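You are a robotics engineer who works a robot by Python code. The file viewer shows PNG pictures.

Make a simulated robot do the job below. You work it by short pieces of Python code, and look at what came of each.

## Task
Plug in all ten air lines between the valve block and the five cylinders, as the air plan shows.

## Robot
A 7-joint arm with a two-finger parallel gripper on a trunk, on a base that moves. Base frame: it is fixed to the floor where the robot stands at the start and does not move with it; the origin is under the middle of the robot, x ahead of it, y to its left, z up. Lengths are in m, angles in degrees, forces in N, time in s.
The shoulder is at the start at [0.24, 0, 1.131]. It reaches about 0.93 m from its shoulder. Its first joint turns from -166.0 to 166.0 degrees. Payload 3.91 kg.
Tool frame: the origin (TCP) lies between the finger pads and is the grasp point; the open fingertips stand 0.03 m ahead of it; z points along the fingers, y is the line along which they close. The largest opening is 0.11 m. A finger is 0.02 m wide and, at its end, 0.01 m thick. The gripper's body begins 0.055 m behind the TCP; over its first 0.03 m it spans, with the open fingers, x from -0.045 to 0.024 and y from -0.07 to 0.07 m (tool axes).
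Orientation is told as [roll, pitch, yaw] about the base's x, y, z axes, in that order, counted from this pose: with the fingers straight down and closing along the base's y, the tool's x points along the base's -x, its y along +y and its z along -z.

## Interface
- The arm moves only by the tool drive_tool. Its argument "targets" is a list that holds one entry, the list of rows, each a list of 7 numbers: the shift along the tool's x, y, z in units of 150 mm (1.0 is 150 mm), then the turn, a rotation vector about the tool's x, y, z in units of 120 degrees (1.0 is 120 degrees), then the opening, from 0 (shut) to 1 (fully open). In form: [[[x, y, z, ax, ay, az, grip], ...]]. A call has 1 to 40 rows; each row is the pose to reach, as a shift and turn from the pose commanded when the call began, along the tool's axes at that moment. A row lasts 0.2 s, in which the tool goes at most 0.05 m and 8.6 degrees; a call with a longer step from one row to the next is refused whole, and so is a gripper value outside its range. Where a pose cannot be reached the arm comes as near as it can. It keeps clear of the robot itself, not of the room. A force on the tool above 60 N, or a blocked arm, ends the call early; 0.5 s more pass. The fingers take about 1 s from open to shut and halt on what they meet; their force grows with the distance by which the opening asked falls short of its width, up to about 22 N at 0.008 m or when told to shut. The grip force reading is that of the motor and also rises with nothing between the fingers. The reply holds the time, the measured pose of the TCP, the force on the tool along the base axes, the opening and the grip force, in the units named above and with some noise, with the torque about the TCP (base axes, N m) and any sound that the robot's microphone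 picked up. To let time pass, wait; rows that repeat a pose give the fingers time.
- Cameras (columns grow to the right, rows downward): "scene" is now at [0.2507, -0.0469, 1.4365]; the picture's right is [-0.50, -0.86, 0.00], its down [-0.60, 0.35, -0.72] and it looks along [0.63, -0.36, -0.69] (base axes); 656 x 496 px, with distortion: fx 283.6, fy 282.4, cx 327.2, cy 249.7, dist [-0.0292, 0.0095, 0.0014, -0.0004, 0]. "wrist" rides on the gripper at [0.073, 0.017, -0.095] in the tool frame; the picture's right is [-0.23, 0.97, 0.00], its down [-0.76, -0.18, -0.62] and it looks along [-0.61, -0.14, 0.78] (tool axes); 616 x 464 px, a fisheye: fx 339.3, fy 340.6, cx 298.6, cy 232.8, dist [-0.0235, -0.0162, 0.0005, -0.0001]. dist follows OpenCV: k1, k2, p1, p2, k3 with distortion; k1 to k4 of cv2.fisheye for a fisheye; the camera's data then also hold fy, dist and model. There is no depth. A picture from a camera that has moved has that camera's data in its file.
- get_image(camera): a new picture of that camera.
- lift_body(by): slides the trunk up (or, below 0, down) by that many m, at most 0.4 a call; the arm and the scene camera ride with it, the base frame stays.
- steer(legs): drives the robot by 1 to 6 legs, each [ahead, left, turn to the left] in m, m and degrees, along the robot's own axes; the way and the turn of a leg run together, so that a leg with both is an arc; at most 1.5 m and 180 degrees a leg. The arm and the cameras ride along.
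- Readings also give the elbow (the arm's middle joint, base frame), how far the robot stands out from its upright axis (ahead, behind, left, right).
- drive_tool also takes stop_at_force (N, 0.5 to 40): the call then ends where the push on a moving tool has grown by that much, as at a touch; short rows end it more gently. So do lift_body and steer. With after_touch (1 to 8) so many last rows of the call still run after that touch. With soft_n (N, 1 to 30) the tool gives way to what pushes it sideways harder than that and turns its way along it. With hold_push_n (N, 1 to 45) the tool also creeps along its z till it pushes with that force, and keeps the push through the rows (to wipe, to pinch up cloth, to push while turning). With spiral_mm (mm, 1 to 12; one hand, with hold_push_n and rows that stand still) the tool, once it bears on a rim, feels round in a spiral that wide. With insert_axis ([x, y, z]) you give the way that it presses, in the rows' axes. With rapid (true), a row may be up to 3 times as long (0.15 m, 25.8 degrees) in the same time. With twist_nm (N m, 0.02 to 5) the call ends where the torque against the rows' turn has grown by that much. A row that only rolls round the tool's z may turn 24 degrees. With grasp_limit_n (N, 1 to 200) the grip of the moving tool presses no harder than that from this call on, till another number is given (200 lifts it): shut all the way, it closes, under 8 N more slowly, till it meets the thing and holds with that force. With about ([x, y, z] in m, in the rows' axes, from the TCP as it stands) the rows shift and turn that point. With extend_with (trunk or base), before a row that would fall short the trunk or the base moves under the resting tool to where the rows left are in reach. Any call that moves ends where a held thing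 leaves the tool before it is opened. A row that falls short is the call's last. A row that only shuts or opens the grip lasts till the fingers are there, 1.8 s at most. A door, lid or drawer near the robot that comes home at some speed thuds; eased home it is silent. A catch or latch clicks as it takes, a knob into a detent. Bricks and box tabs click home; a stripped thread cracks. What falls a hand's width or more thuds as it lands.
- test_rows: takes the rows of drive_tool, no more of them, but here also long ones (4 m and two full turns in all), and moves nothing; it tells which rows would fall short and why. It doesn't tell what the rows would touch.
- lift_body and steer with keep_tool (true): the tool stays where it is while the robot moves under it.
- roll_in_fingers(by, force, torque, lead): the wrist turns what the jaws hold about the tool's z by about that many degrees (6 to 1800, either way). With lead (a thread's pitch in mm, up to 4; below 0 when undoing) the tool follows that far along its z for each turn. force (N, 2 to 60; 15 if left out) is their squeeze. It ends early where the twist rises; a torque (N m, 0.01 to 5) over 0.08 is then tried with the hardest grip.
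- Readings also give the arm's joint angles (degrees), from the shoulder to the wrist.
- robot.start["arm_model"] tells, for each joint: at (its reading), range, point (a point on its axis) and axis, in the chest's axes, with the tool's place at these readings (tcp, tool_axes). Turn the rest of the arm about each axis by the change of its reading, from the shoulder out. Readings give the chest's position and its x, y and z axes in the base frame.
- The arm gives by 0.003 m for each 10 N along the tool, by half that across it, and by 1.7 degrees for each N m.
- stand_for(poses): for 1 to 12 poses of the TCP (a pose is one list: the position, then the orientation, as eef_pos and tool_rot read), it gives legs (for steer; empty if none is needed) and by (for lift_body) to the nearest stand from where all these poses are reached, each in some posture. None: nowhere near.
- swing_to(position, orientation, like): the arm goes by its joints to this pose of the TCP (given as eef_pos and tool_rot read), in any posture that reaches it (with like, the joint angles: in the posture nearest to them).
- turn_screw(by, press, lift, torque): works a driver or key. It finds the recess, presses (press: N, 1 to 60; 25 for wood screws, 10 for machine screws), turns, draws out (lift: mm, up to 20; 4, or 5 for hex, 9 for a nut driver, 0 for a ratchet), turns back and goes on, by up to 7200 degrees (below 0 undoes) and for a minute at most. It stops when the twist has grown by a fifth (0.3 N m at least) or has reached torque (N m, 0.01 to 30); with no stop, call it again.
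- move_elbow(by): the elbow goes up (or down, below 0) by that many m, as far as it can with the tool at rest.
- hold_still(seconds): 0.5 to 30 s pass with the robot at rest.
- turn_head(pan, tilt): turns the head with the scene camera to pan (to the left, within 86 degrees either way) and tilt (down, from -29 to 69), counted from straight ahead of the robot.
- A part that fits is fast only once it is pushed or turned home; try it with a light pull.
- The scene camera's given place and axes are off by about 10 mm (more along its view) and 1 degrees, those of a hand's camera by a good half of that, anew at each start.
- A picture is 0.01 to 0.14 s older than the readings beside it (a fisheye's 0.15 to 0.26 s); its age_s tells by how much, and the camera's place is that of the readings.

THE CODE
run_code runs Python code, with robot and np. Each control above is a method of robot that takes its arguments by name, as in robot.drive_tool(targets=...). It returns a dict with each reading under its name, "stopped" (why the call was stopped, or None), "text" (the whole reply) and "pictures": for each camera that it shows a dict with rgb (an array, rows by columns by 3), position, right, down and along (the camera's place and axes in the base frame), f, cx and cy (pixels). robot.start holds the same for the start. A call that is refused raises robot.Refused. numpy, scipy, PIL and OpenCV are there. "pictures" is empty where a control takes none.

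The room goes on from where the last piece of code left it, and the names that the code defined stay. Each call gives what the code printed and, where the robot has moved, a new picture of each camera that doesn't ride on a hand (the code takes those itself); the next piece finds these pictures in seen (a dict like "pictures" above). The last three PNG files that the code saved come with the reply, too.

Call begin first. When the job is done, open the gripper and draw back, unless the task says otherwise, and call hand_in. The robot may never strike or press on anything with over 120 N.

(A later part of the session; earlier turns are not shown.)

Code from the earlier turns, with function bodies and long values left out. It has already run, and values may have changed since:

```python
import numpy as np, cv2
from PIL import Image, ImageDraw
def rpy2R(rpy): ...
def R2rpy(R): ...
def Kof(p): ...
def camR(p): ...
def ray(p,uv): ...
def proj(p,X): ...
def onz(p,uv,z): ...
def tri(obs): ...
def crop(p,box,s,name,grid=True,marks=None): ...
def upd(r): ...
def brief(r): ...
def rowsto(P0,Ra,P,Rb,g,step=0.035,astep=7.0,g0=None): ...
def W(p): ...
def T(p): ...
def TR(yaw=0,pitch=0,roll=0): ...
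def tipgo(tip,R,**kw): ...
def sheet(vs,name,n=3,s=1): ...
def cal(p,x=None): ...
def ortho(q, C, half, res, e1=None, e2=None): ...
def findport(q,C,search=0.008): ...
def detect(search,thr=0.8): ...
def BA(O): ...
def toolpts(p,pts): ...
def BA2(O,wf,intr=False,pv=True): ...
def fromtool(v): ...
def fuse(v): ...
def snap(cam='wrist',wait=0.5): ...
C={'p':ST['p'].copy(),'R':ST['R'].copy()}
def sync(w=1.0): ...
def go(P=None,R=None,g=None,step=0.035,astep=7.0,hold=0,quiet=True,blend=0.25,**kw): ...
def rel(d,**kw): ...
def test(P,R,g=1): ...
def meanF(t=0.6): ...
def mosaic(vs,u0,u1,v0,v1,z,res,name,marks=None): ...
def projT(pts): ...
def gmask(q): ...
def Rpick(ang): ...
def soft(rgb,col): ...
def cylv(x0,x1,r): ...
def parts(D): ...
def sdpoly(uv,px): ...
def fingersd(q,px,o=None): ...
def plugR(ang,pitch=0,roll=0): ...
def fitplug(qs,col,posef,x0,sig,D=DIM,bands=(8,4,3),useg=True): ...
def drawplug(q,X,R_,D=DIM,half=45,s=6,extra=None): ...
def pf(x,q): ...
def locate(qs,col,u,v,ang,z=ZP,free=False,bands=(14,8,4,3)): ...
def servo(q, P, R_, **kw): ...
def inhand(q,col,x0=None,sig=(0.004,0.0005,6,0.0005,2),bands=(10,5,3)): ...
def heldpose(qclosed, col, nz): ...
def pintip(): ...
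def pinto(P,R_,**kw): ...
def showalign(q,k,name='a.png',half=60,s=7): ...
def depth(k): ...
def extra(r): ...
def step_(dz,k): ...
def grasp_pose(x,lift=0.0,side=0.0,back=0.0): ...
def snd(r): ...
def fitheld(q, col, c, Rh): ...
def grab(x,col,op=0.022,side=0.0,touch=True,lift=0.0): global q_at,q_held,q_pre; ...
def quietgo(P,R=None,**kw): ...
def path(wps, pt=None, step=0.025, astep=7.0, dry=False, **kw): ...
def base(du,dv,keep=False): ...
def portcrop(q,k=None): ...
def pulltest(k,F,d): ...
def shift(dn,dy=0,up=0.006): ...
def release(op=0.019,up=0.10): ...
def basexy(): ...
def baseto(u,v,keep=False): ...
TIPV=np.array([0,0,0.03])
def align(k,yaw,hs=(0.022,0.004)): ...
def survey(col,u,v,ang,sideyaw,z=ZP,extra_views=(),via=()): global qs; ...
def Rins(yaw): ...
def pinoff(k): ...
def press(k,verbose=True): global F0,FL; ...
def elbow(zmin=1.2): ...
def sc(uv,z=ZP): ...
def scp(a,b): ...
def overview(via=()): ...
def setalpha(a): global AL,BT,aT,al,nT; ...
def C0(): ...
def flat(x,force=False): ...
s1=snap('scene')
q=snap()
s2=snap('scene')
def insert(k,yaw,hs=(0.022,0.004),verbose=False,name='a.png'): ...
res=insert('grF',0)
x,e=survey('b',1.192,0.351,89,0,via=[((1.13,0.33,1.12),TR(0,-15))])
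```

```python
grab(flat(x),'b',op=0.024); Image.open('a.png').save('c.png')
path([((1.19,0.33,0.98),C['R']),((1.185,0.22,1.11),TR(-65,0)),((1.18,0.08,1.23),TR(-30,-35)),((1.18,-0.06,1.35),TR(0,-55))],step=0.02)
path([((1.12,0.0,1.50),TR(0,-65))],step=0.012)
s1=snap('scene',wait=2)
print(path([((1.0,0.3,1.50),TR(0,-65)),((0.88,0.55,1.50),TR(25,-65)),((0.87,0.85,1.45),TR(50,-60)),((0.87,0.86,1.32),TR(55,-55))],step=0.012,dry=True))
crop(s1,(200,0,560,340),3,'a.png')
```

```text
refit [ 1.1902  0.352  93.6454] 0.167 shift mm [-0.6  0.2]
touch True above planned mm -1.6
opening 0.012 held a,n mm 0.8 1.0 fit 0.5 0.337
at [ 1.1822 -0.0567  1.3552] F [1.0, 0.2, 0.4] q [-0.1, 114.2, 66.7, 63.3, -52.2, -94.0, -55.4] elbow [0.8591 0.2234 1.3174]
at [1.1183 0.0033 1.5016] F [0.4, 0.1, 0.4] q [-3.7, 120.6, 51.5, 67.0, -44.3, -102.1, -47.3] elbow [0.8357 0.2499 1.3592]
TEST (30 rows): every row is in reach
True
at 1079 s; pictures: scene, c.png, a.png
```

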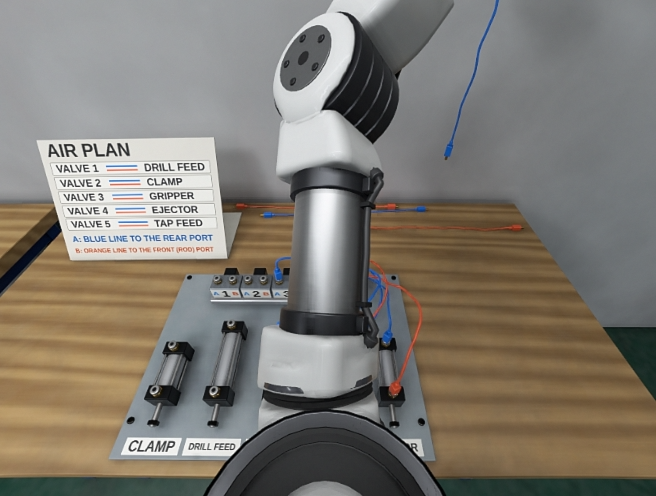

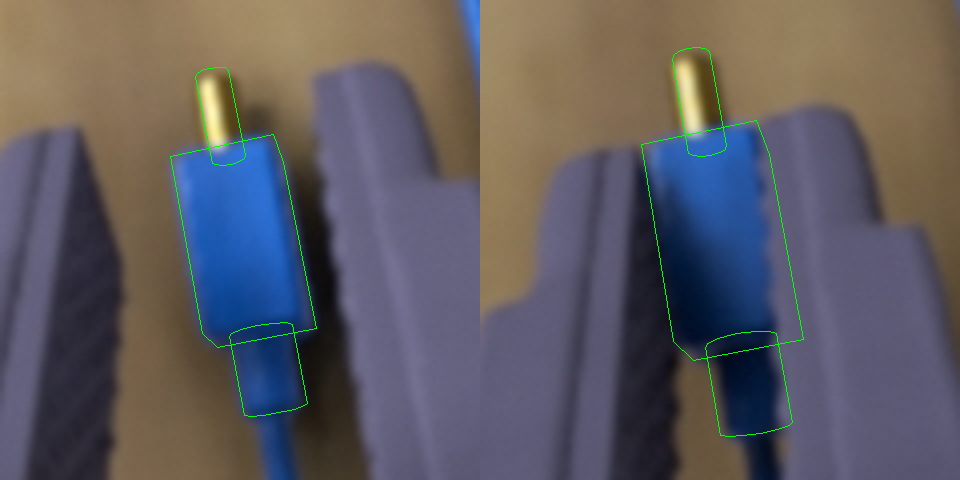

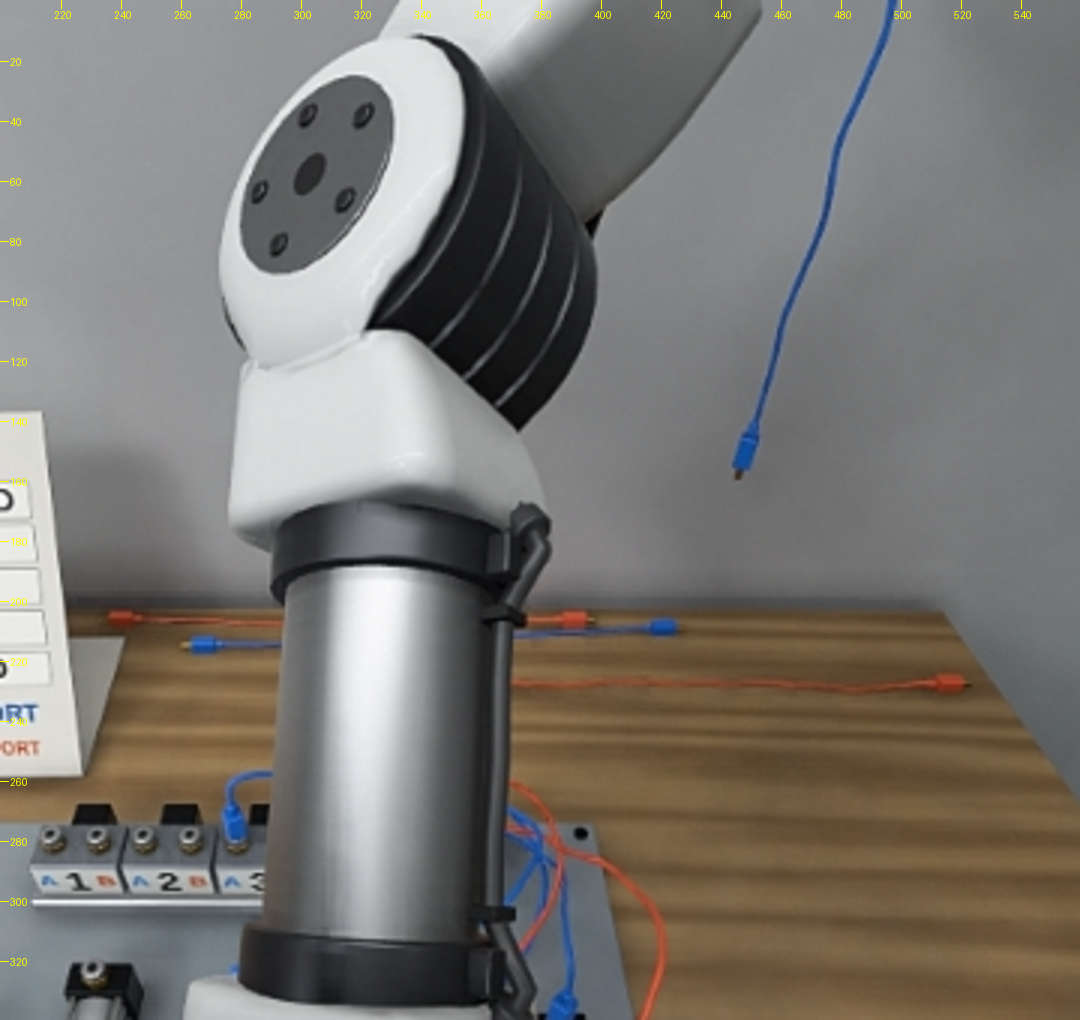

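```python
path([((1.0,0.3,1.50),TR(0,-65)),((0.88,0.55,1.50),TR(25,-65)),((0.86,0.85,1.45),TR(50,-60))],step=0.012)
baseto(0.18,0.40,True)
path([((0.86,0.87,1.33),TR(55,-55))],step=0.012)
s1=snap('scene',wait=4); crop(s1,(0,0,400,400),2.5,'a.png')
```

```text
at [0.8604 0.8524 1.4511] F [0.0, -0.2, 0.4] q [-92.3, 107.2, 36.7, 66.6, -60.0, -89.2, -17.3] elbow [0.5429 0.5906 1.2878]
base [0.1781 0.3991] -24.6 dt 4.5 tool [0.8392 0.827  1.4838] None  [-81.2, 110.9, 42.6, 79.0, -56.4, -97.6, -37.9]
at [0.8595 0.8704 1.3284] F [0.1, 0.7, 0.9] q [-84.4, 99.6, 48.6, 91.3, -52.4, -99.3, -46.4] elbow [0.4785 0.7503 1.2418]
at 1107 s; pictures: scene, a.png
```

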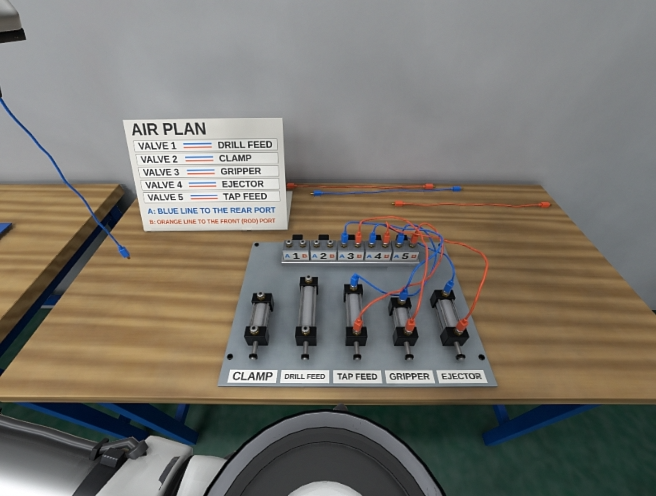

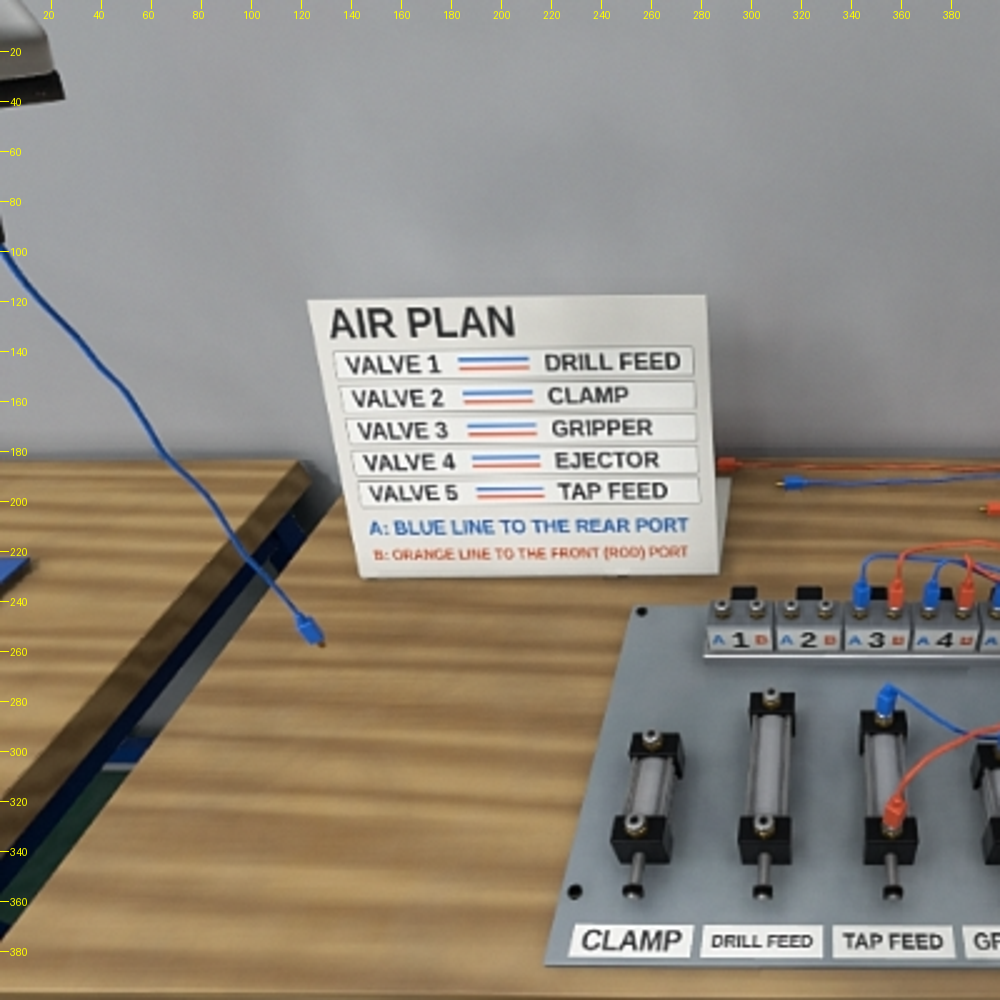

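```python
path([((0.865,0.83,1.265),TR(55,-52)),((0.88,0.73,1.20),Rins(55))],step=0.015)
elbow(1.22)
path([((0.90,0.61,1.125),Rins(45)),((0.925,0.515,1.05),Rins(30)),((0.9302,0.4988,0.99),Rins(25))],step=0.015)
elbow(1.2)
q=snap(); sheet([q],'c.png',1,1.5)
res=insert('1A',25)
if res=='ok':
    qa=release(); s=snap('scene'); crop(s,(60,170,410,400),4,'b.png')
```

```text
at [0.8796 0.7299 1.1999] F [0.5, 0.5, -0.2] q [-84.9, 103.4, 63.9, 110.0, -66.7, -100.9, -74.4] elbow [0.4828 0.7444 1.254 ]
at [0.93   0.4985 0.9904] F [0.2, -1.0, -0.4] q [-69.8, 91.0, 88.4, 131.5, -46.7, -88.1, -87.1] elbow [0.5747 0.727  1.1675]
elbow [0.5768 0.7265 1.1886] [-69.8, 94.0, 90.3, 131.5, -47.5, -85.6, -89.4] 
port seen True 0.92 [-0.  -0.4  0. ]
port seen True 0.91 [ 0.1 -0.1  0. ]
final: pin-map n,y,z [-1.  -0.2  3.7] port n,y 0.81 [0.9 0.1]
seated depth 12.0 ['snap'] pin-map n,y [-0.   0.4] Fn,y [-0.4 -0. ]
pull [-1.5 -0.3 -6.6] depth 10.5 []
1A ok
at 1144 s; pictures: scene, c.png, a.png, b.png
```

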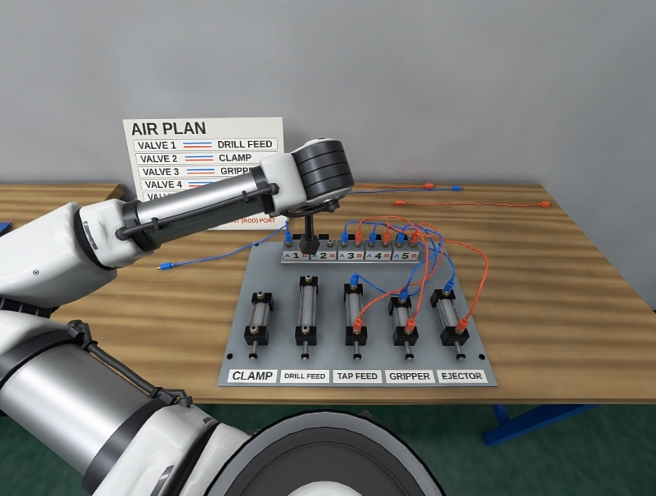

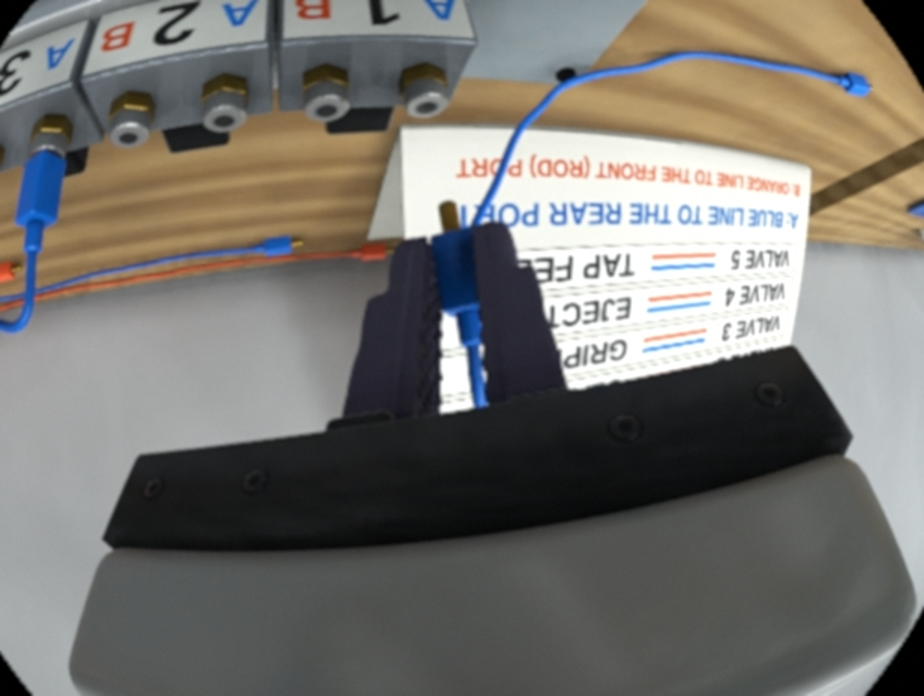

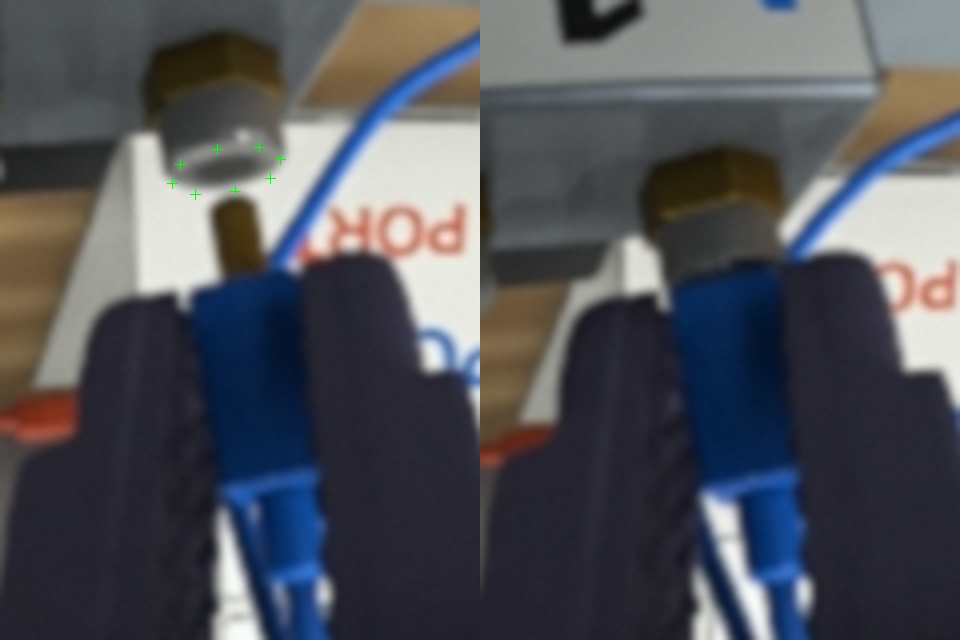

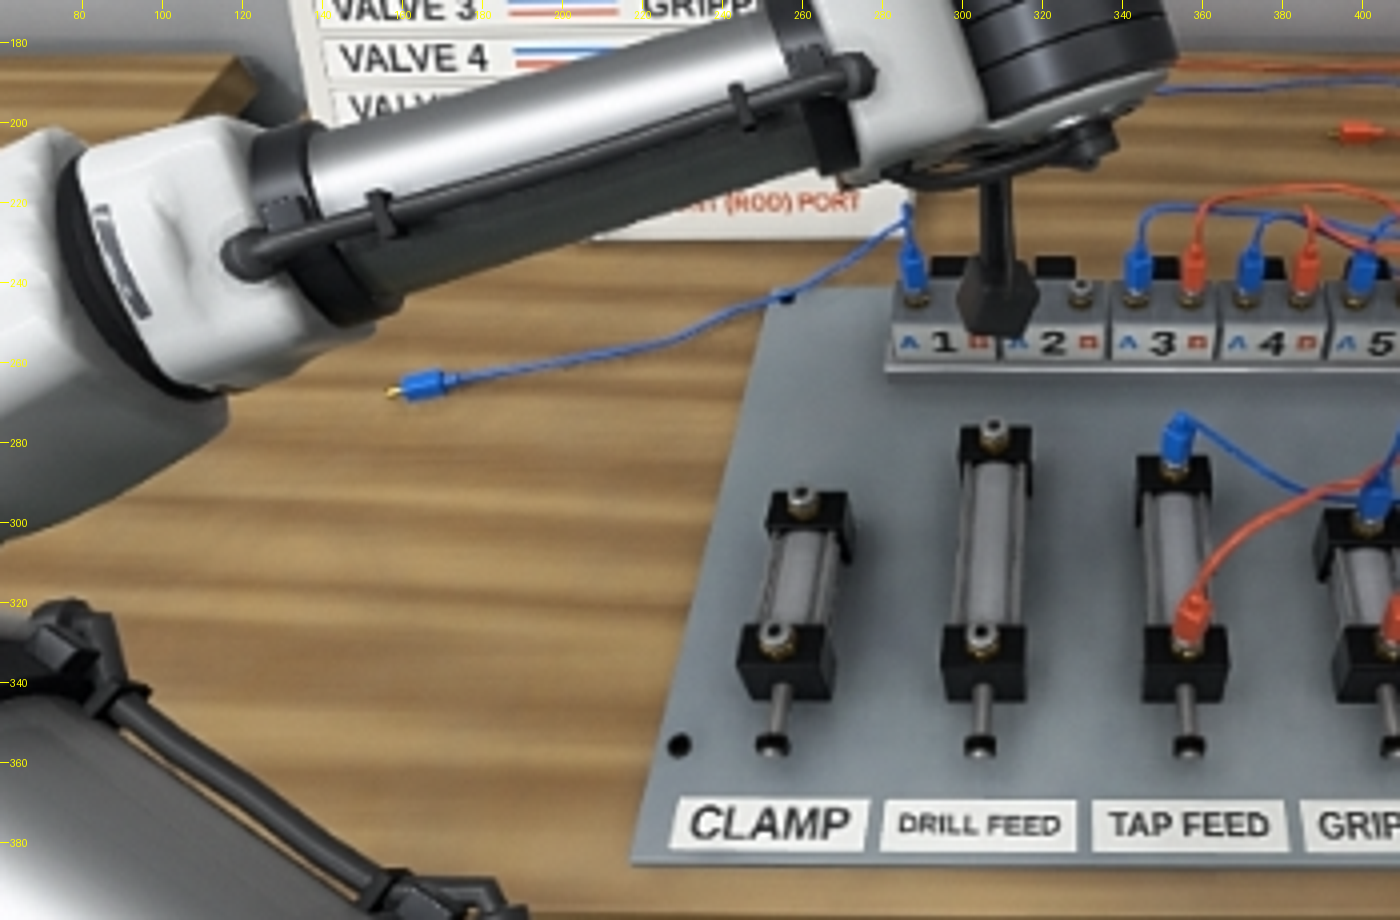

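```python
u,v,ang=scp((165,266),(180,263)); print(u,v,ang)
x,e=survey('b',u,v,ang,10,via=[((0.88,0.7,1.12),TR(15,-15))])
elbow(1.2)
if e<0.22 and abs(x[5])<12: grab(flat(x),'b',op=0.024)
```

```text
0.904158175755659 0.8255904396213496 105.79314282704871
at [0.9035 0.8278 0.9589] F [-1.2, -0.2, 0.6] q [-83.7, 85.0, 79.5, 80.3, -82.0, -84.6, -5.2] elbow [0.4922 0.7526 1.1308]
at [0.904  0.8306 0.9469] F [0.3, -0.4, 0.3] q [-64.9, 98.8, 107.5, 80.6, -62.7, -97.7, 58.8] elbow [0.6001 0.7138 1.1998]
plug [  0.9009   0.8195 107.3968   0.8868   1.248    0.6636] 0.18
refit [  0.9007   0.8195 107.1675] 0.132 shift mm [-0.2  0.1]
touch True above planned mm -0.4
opening 0.0119 held a,n mm 0.1 -0.1 fit 0.4 0.328
at 1164 s; pictures: scene, b.png, a.png
```

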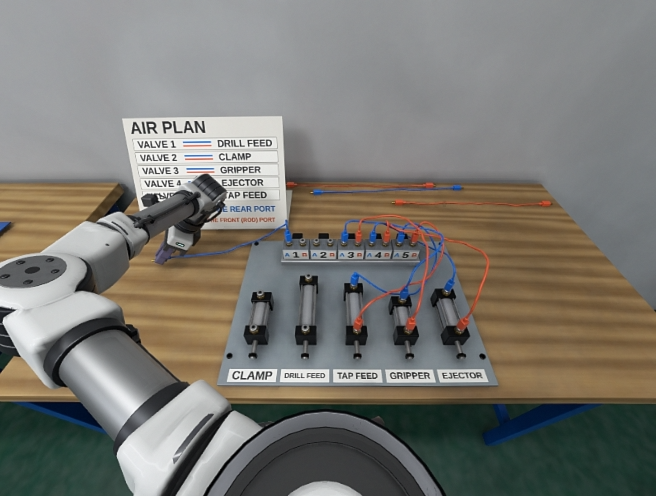

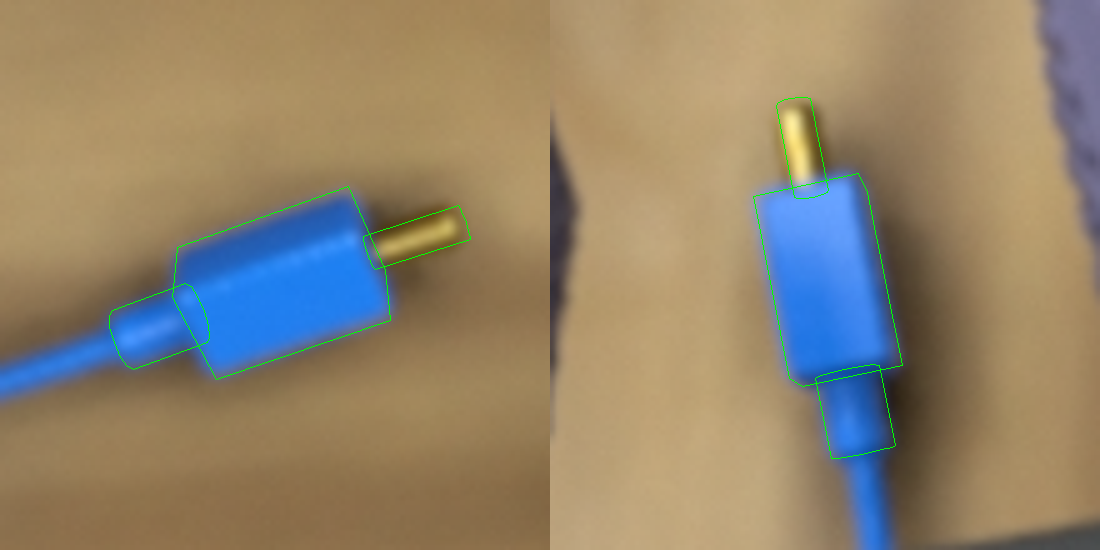

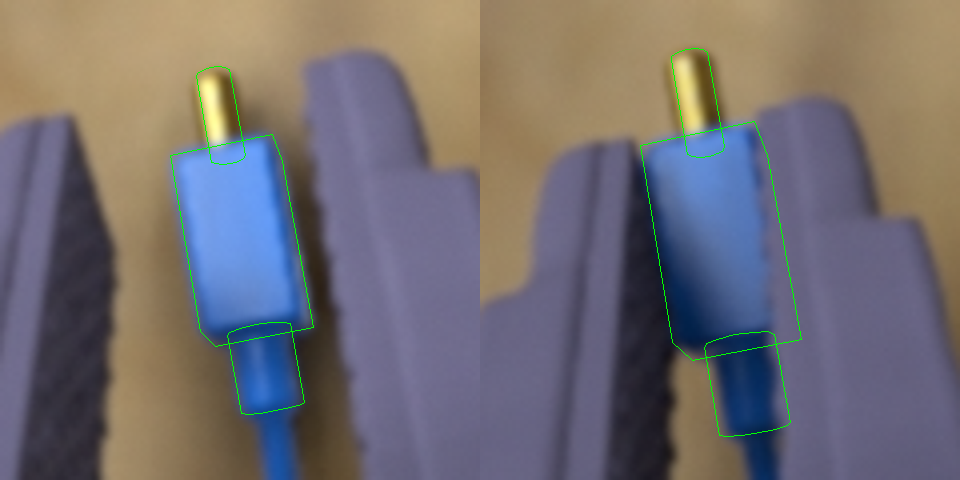

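```python
path([((0.90,0.78,1.0),TR(-70,25)),((0.88,0.70,1.06),TR(-45,-15))],step=0.02)
baseto(0.03,0.35,True)
path([((0.86,0.58,1.06),Rins(-15)),((0.835,0.47,1.03),Rins(0)),((0.8273,0.4455,0.985),Rins(0))],step=0.015)
elbow(1.18)
q=snap(); sheet([q],'a.png',1,1.5); s=snap('scene'); crop(s,(110,140,460,340),4,'b.png')
```

```text
at [0.8797 0.6984 1.0604] F [0.1, 0.3, 0.3] q [-82.3, 93.1, 71.1, 89.9, -102.2, -96.4, 34.6] elbow [0.4987 0.7518 1.183 ]
base [0.03   0.3515] -24.4 dt 4.0 tool [0.8773 0.6974 1.1037] None  [-52.8, 98.3, 76.2, 38.2, -97.3, -97.0, 57.3]
at [0.8271 0.4457 0.984 ] F [-0.5, -0.1, -0.2] q [-74.9, 84.1, 82.6, 123.9, -54.9, -69.4, -51.8] elbow [0.3992 0.689  1.1085]
elbow [0.3934 0.6902 1.1693] [-75.7, 93.3, 88.5, 123.9, -56.7, -61.1, -57.9]
at 1177 s; pictures: scene, a.png, b.png
```

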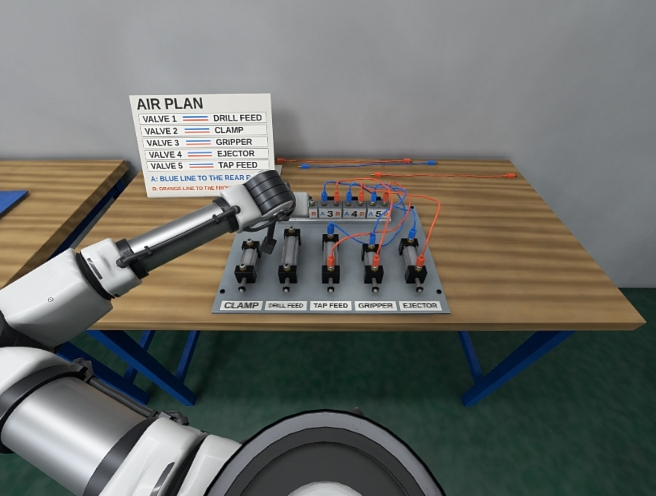

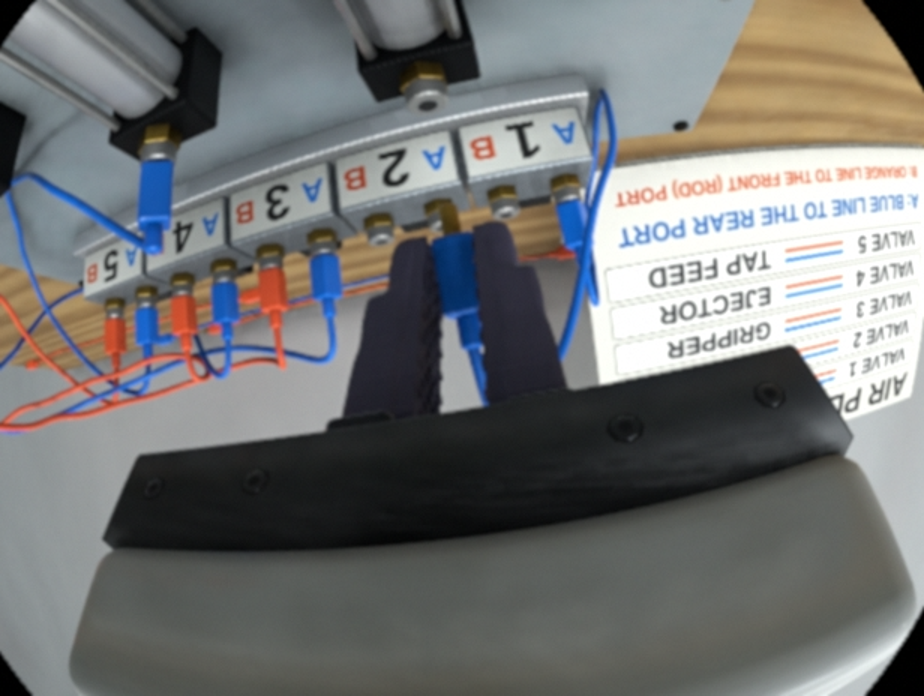

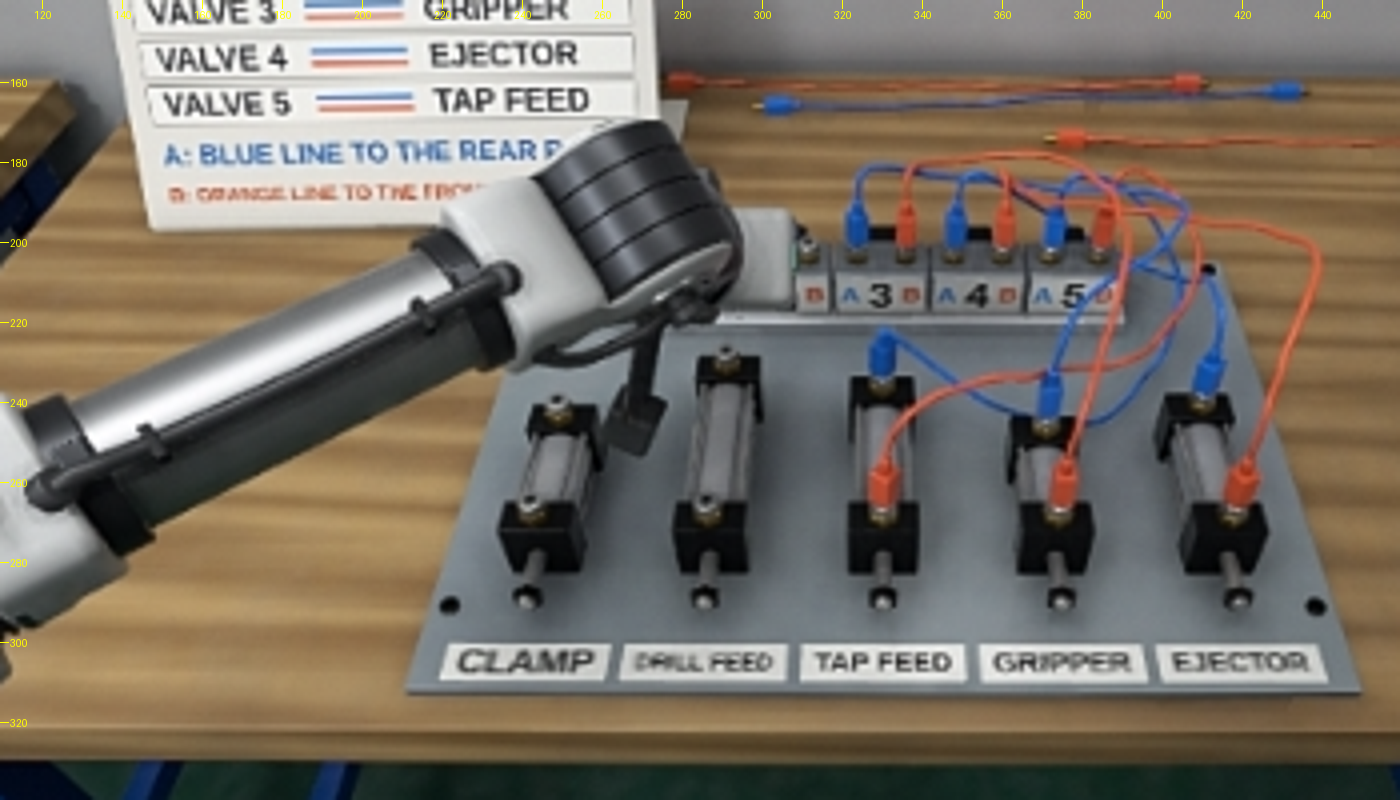

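```python
def overview2(via=()):
    go(g=1)
    path(list(via)+[((0.83,0.50,1.14),TR(0,-5))],pt=TIPV); qb=snap()
    path([((0.68,0.78,1.18),TR(0,-10))],pt=TIPV); s1=snap('scene')
    sheet([qa,qb],'c.png',2,1.5); c=proj(s1,W((0.88,0.35,0.93))); crop(s1,(c[0]-160,c[1]-75,c[0]+165,c[1]+105),4.5,'b.png')
res=insert('drR',0)
if res=='ok':
    qa=release(); overview2()
```

```text
port seen True 0.95 [ 0.6 -0.3  0. ]
port seen True 0.94 [ 1.1 -0.3  0. ]
final: pin-map n,y,z [-0.3  0.1  2.9] port n,y 0.82 [ 1.2 -0.2]
seated depth 10.4 ['snap'] pin-map n,y [-1.1 -0.9] Fn,y [1.2 0.8]
pull [-3.5 -0.4 -4.3] depth 10.7 []
drR ok
at [0.8286 0.4987 1.14  ] F [-0.5, -0.3, -0.5] q [-57.3, 109.5, 79.8, 78.4, -105.8, -98.8, -24.3] elbow [0.481  0.6164 1.2803]
at [0.6813 0.7823 1.1796] F [-0.5, 0.0, -0.1] q [-87.0, 107.4, 72.5, 71.9, -104.0, -101.9, 9.7] elbow [0.3194 0.6888 1.2712]
at 1213 s; pictures: scene, a.png, c.png, b.png
```

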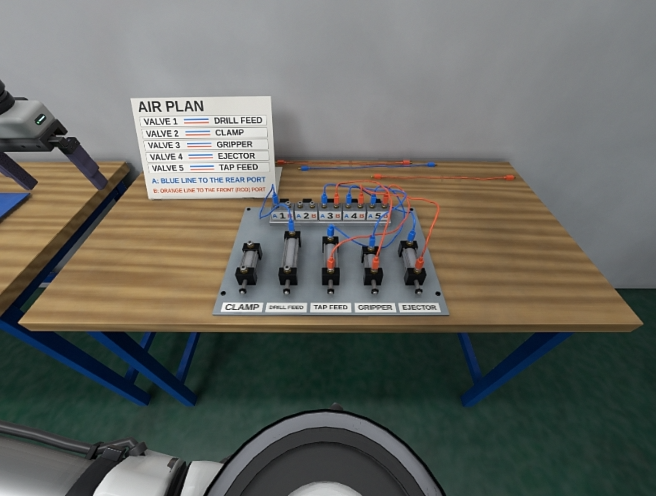

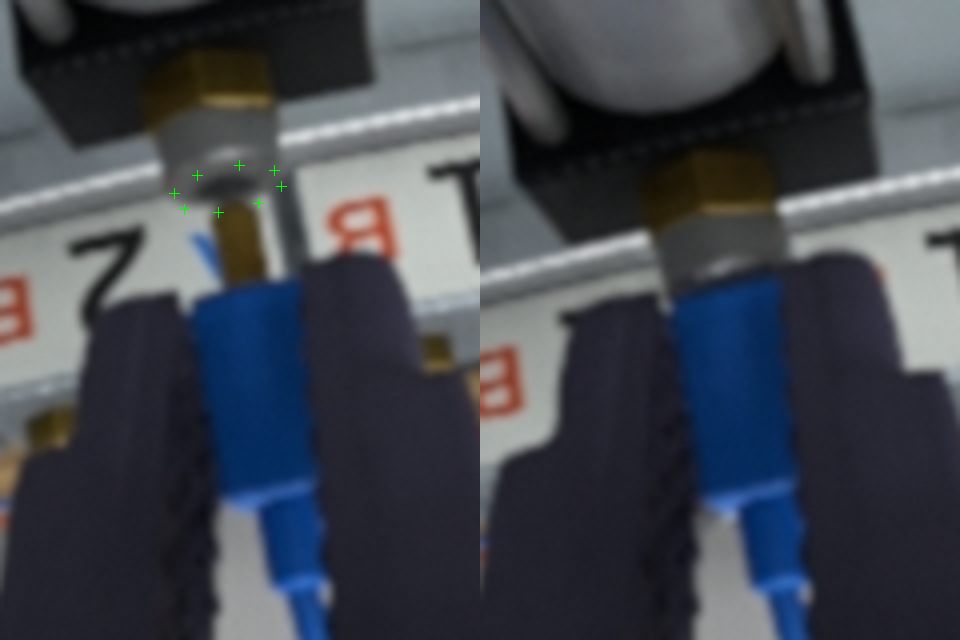

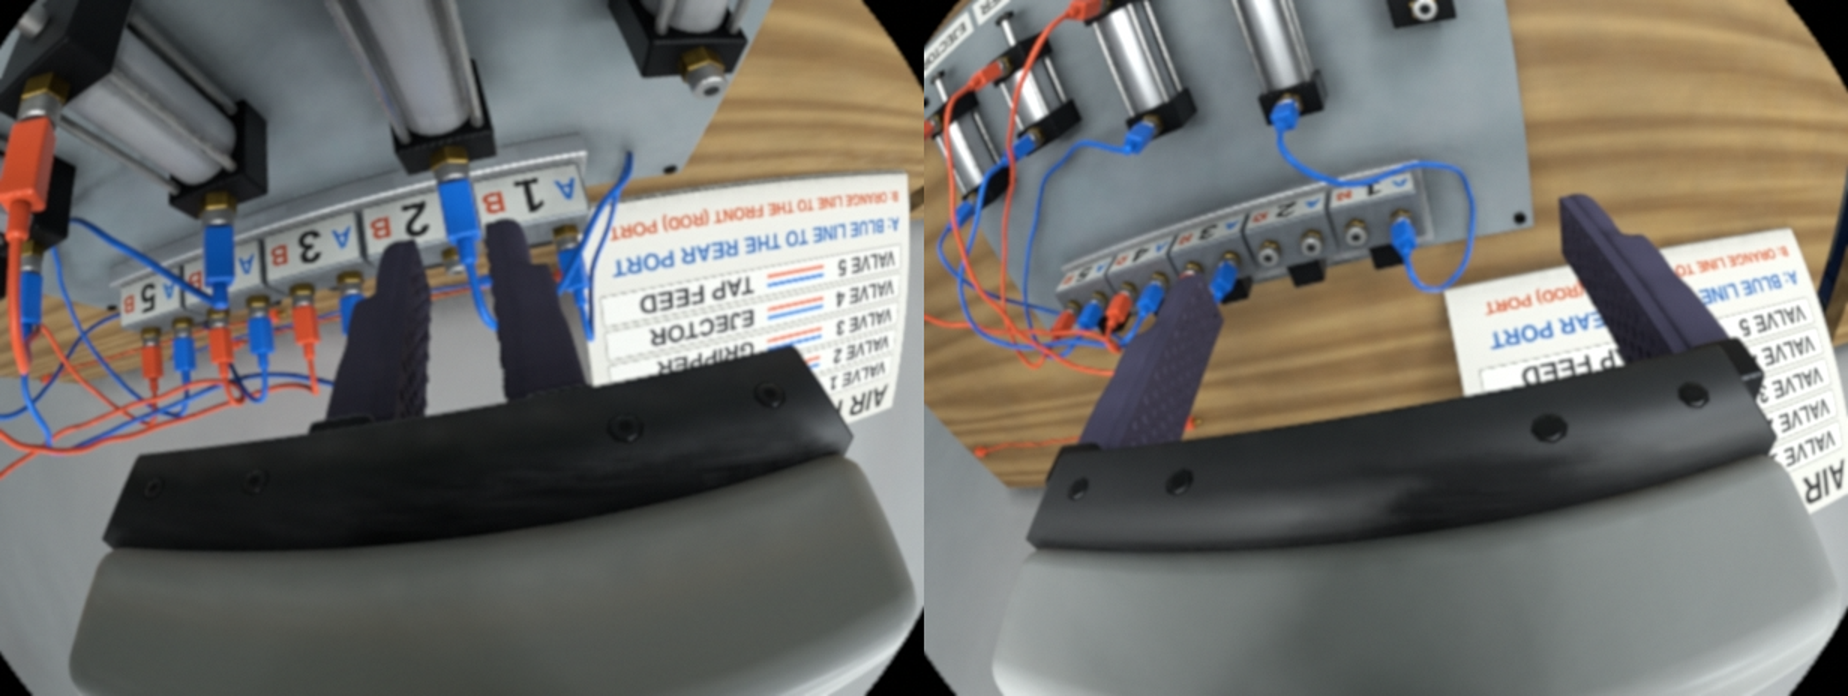

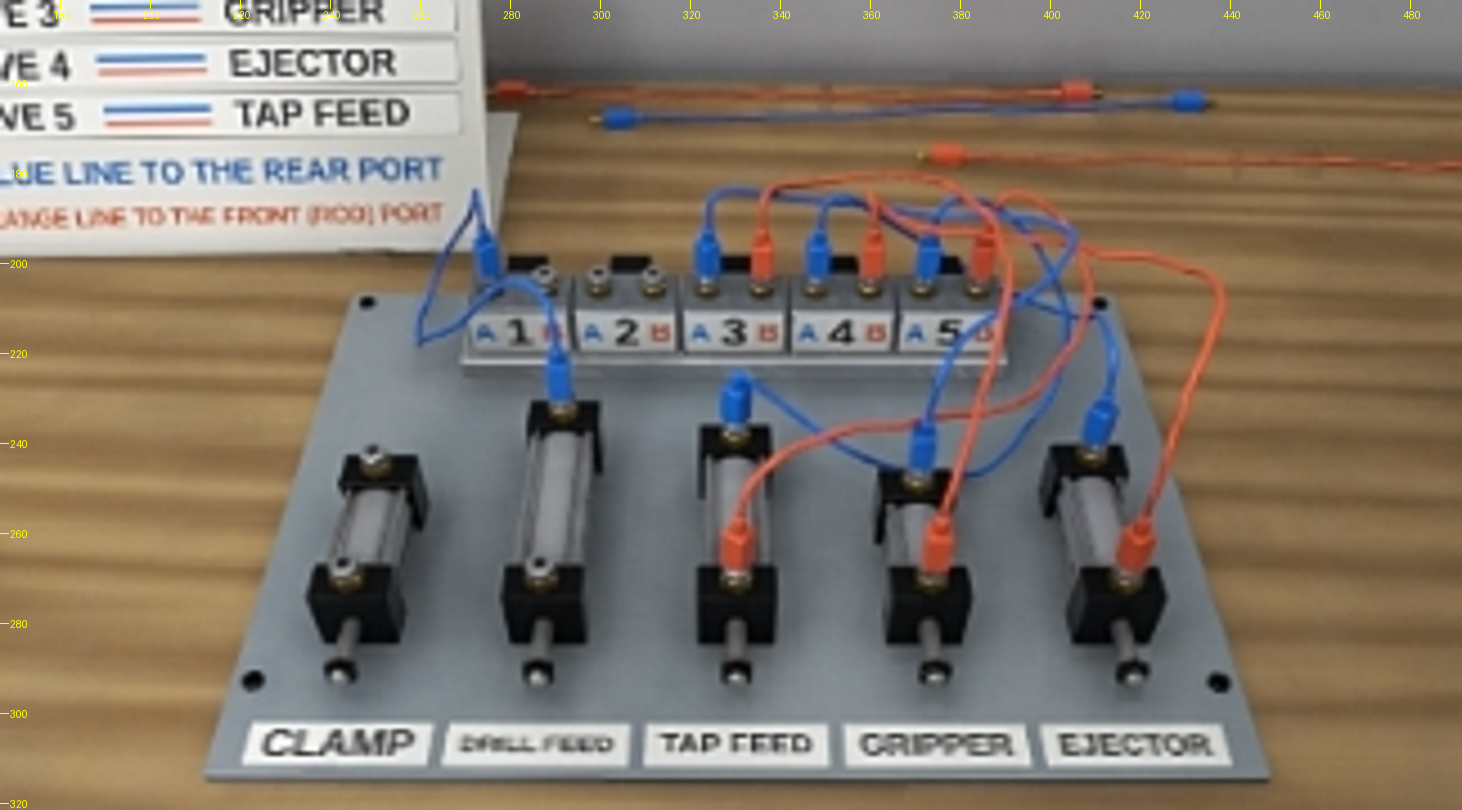

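```python
setalpha(40)
path([((0.78,0.36,1.17),TR(0,0))],pt=TIPV)
baseto(0.285,0.08)
x,e=survey('o',1.168,0.177,91,0,via=[((1.12,0.16,1.12),TR(0,-15))])
elbow(1.2)
if e<0.22 and abs(x[5])<12: grab(flat(x),'o',op=0.024)
```

```text
at [0.7811 0.3595 1.1706] F [-0.3, 0.3, -0.1] q [-49.7, 116.7, 79.3, 87.2, -116.5, -101.0, -42.5] elbow [0.5023 0.5702 1.3213]
base [0.2785 0.0713] -24.7 dt 3.1 tool [1.0296 0.0783 1.2006] None  [-49.8, 116.7, 79.3, 87.3, -116.5, -100.9, -42.5]
at [1.1694 0.177  0.9603] F [0.1, 0.6, 0.4] q [-50.0, 95.0, 91.1, 79.1, -87.8, -76.7, -30.0] elbow [0.7763 0.3227 1.183 ]
at [1.167  0.1827 0.9478] F [0.5, 0.2, 0.4] q [-20.6, 98.6, 117.1, 59.8, -72.0, -102.1, 53.2] elbow [0.8644 0.1673 1.1992]
plug [ 1.1689  0.1779 91.5011  0.8861  2.5431 -3.3906] 0.168
refit [ 1.1686  0.1786 91.1951] 0.253 shift mm [-0.3  0.7]
touch True above planned mm -0.6
opening 0.0122 held a,n mm 1.0 0.1 fit -0.6 0.384
at 1237 s; pictures: scene, b.png, a.png
```

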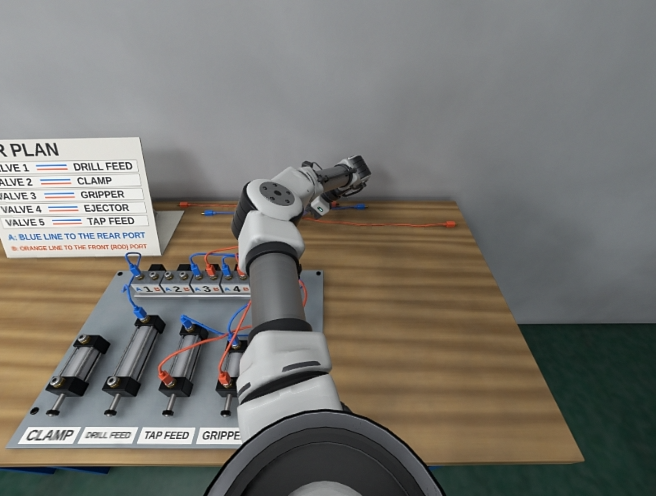

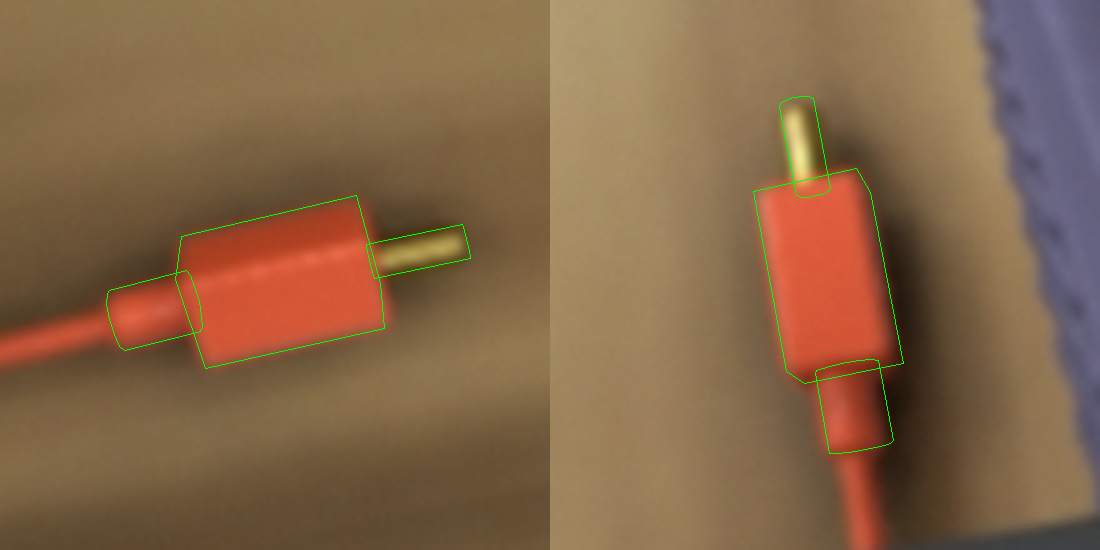

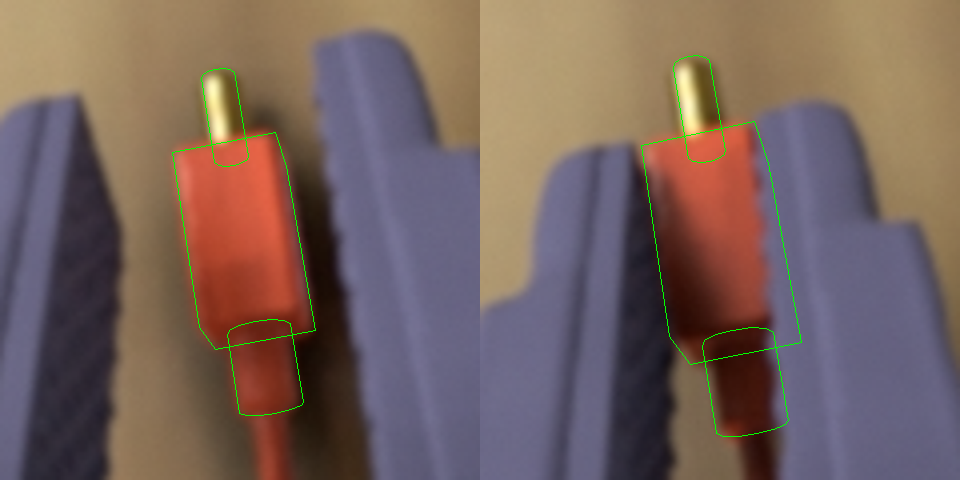

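```python
def to_left(u=0.83,v=0.82):
    path([((1.0,0.28,1.51),TR(0,-65))],step=0.012)
    baseto(0.25,0.28,True)
    path([((0.88,0.55,1.51),TR(25,-65)),((u,v-0.02,1.47),TR(50,-60))],step=0.012)
    baseto(0.15,0.38,True)
    path([((u,v,1.33),TR(55,-55))],step=0.012)
    return snap('scene',wait=4)
path([((1.168,0.16,0.98),C['R']),((1.16,0.07,1.11),TR(-65,0)),((1.15,-0.05,1.23),TR(-30,-35)),((1.13,-0.14,1.35),TR(0,-55)),((1.08,-0.05,1.50),TR(0,-65))],step=0.018)
s1=to_left(); crop(s1,(0,0,450,400),2.5,'c.png')
path([((0.835,0.78,1.265),TR(55,-52)),((0.85,0.68,1.20),Rins(55))],step=0.015)
elbow(1.22)
path([((0.875,0.57,1.125),Rins(40)),((0.90,0.48,1.06),Rins(15)),((0.915,0.4648,1.0),Rins(0))],step=0.015)
elbow(1.2)
q=snap(); sheet([q],'a.png',1,2)
```

```text
at [ 1.079  -0.0494  1.4995] F [-0.1, -0.5, -0.3] q [-30.9, 120.0, 45.1, 85.4, -61.1, -99.6, -49.5] elbow [0.7906 0.2013 1.3643]
at [0.9993 0.2779 1.51  ] F [0.3, 0.0, -0.7] q [-61.9, 104.5, 19.2, 87.5, -71.0, -102.3, -19.4] elbow [0.6877 0.3667 1.2822]
base [0.2479 0.2776] -24.9 dt 4.8 tool [0.9621 0.2762 1.539 ] None  [-46.3, 114.7, 31.7, 93.6, -67.2, -103.4, -42.6]
at [0.8292 0.7998 1.4709] F [-0.2, -0.9, -0.1] q [-90.7, 106.4, 32.8, 78.3, -57.6, -98.3, -25.6] elbow [0.505  0.6155 1.2925]
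base [0.1537 0.3853] -24.8 dt 3.8 tool [0.8091 0.7744 1.5006] None  [-79.4, 111.6, 39.9, 81.4, -55.1, -102.4, -39.5]
at [0.8301 0.8223 1.3306] F [0.2, -0.5, 0.7] q [-85.5, 100.1, 48.7, 96.7, -54.1, -102.3, -50.9] elbow [0.4501 0.73   1.2494]
at [0.8507 0.6803 1.1999] F [-1.4, -0.5, 0.2] q [-83.5, 105.6, 64.3, 110.3, -73.2, -103.1, -78.1] elbow [0.465  0.7193 1.2711]
at [0.915  0.4649 1.0017] F [1.1, 0.2, -0.2] q [-76.4, 87.5, 82.9, 127.9, -60.6, -72.6, -54.7] elbow [0.5149 0.7274 1.1552]
elbow [0.5106 0.7227 1.1932] [-77.0, 94.8, 85.9, 127.8, -63.3, -66.6, -58.2]
at 1289 s; pictures: scene, c.png, a.png
```

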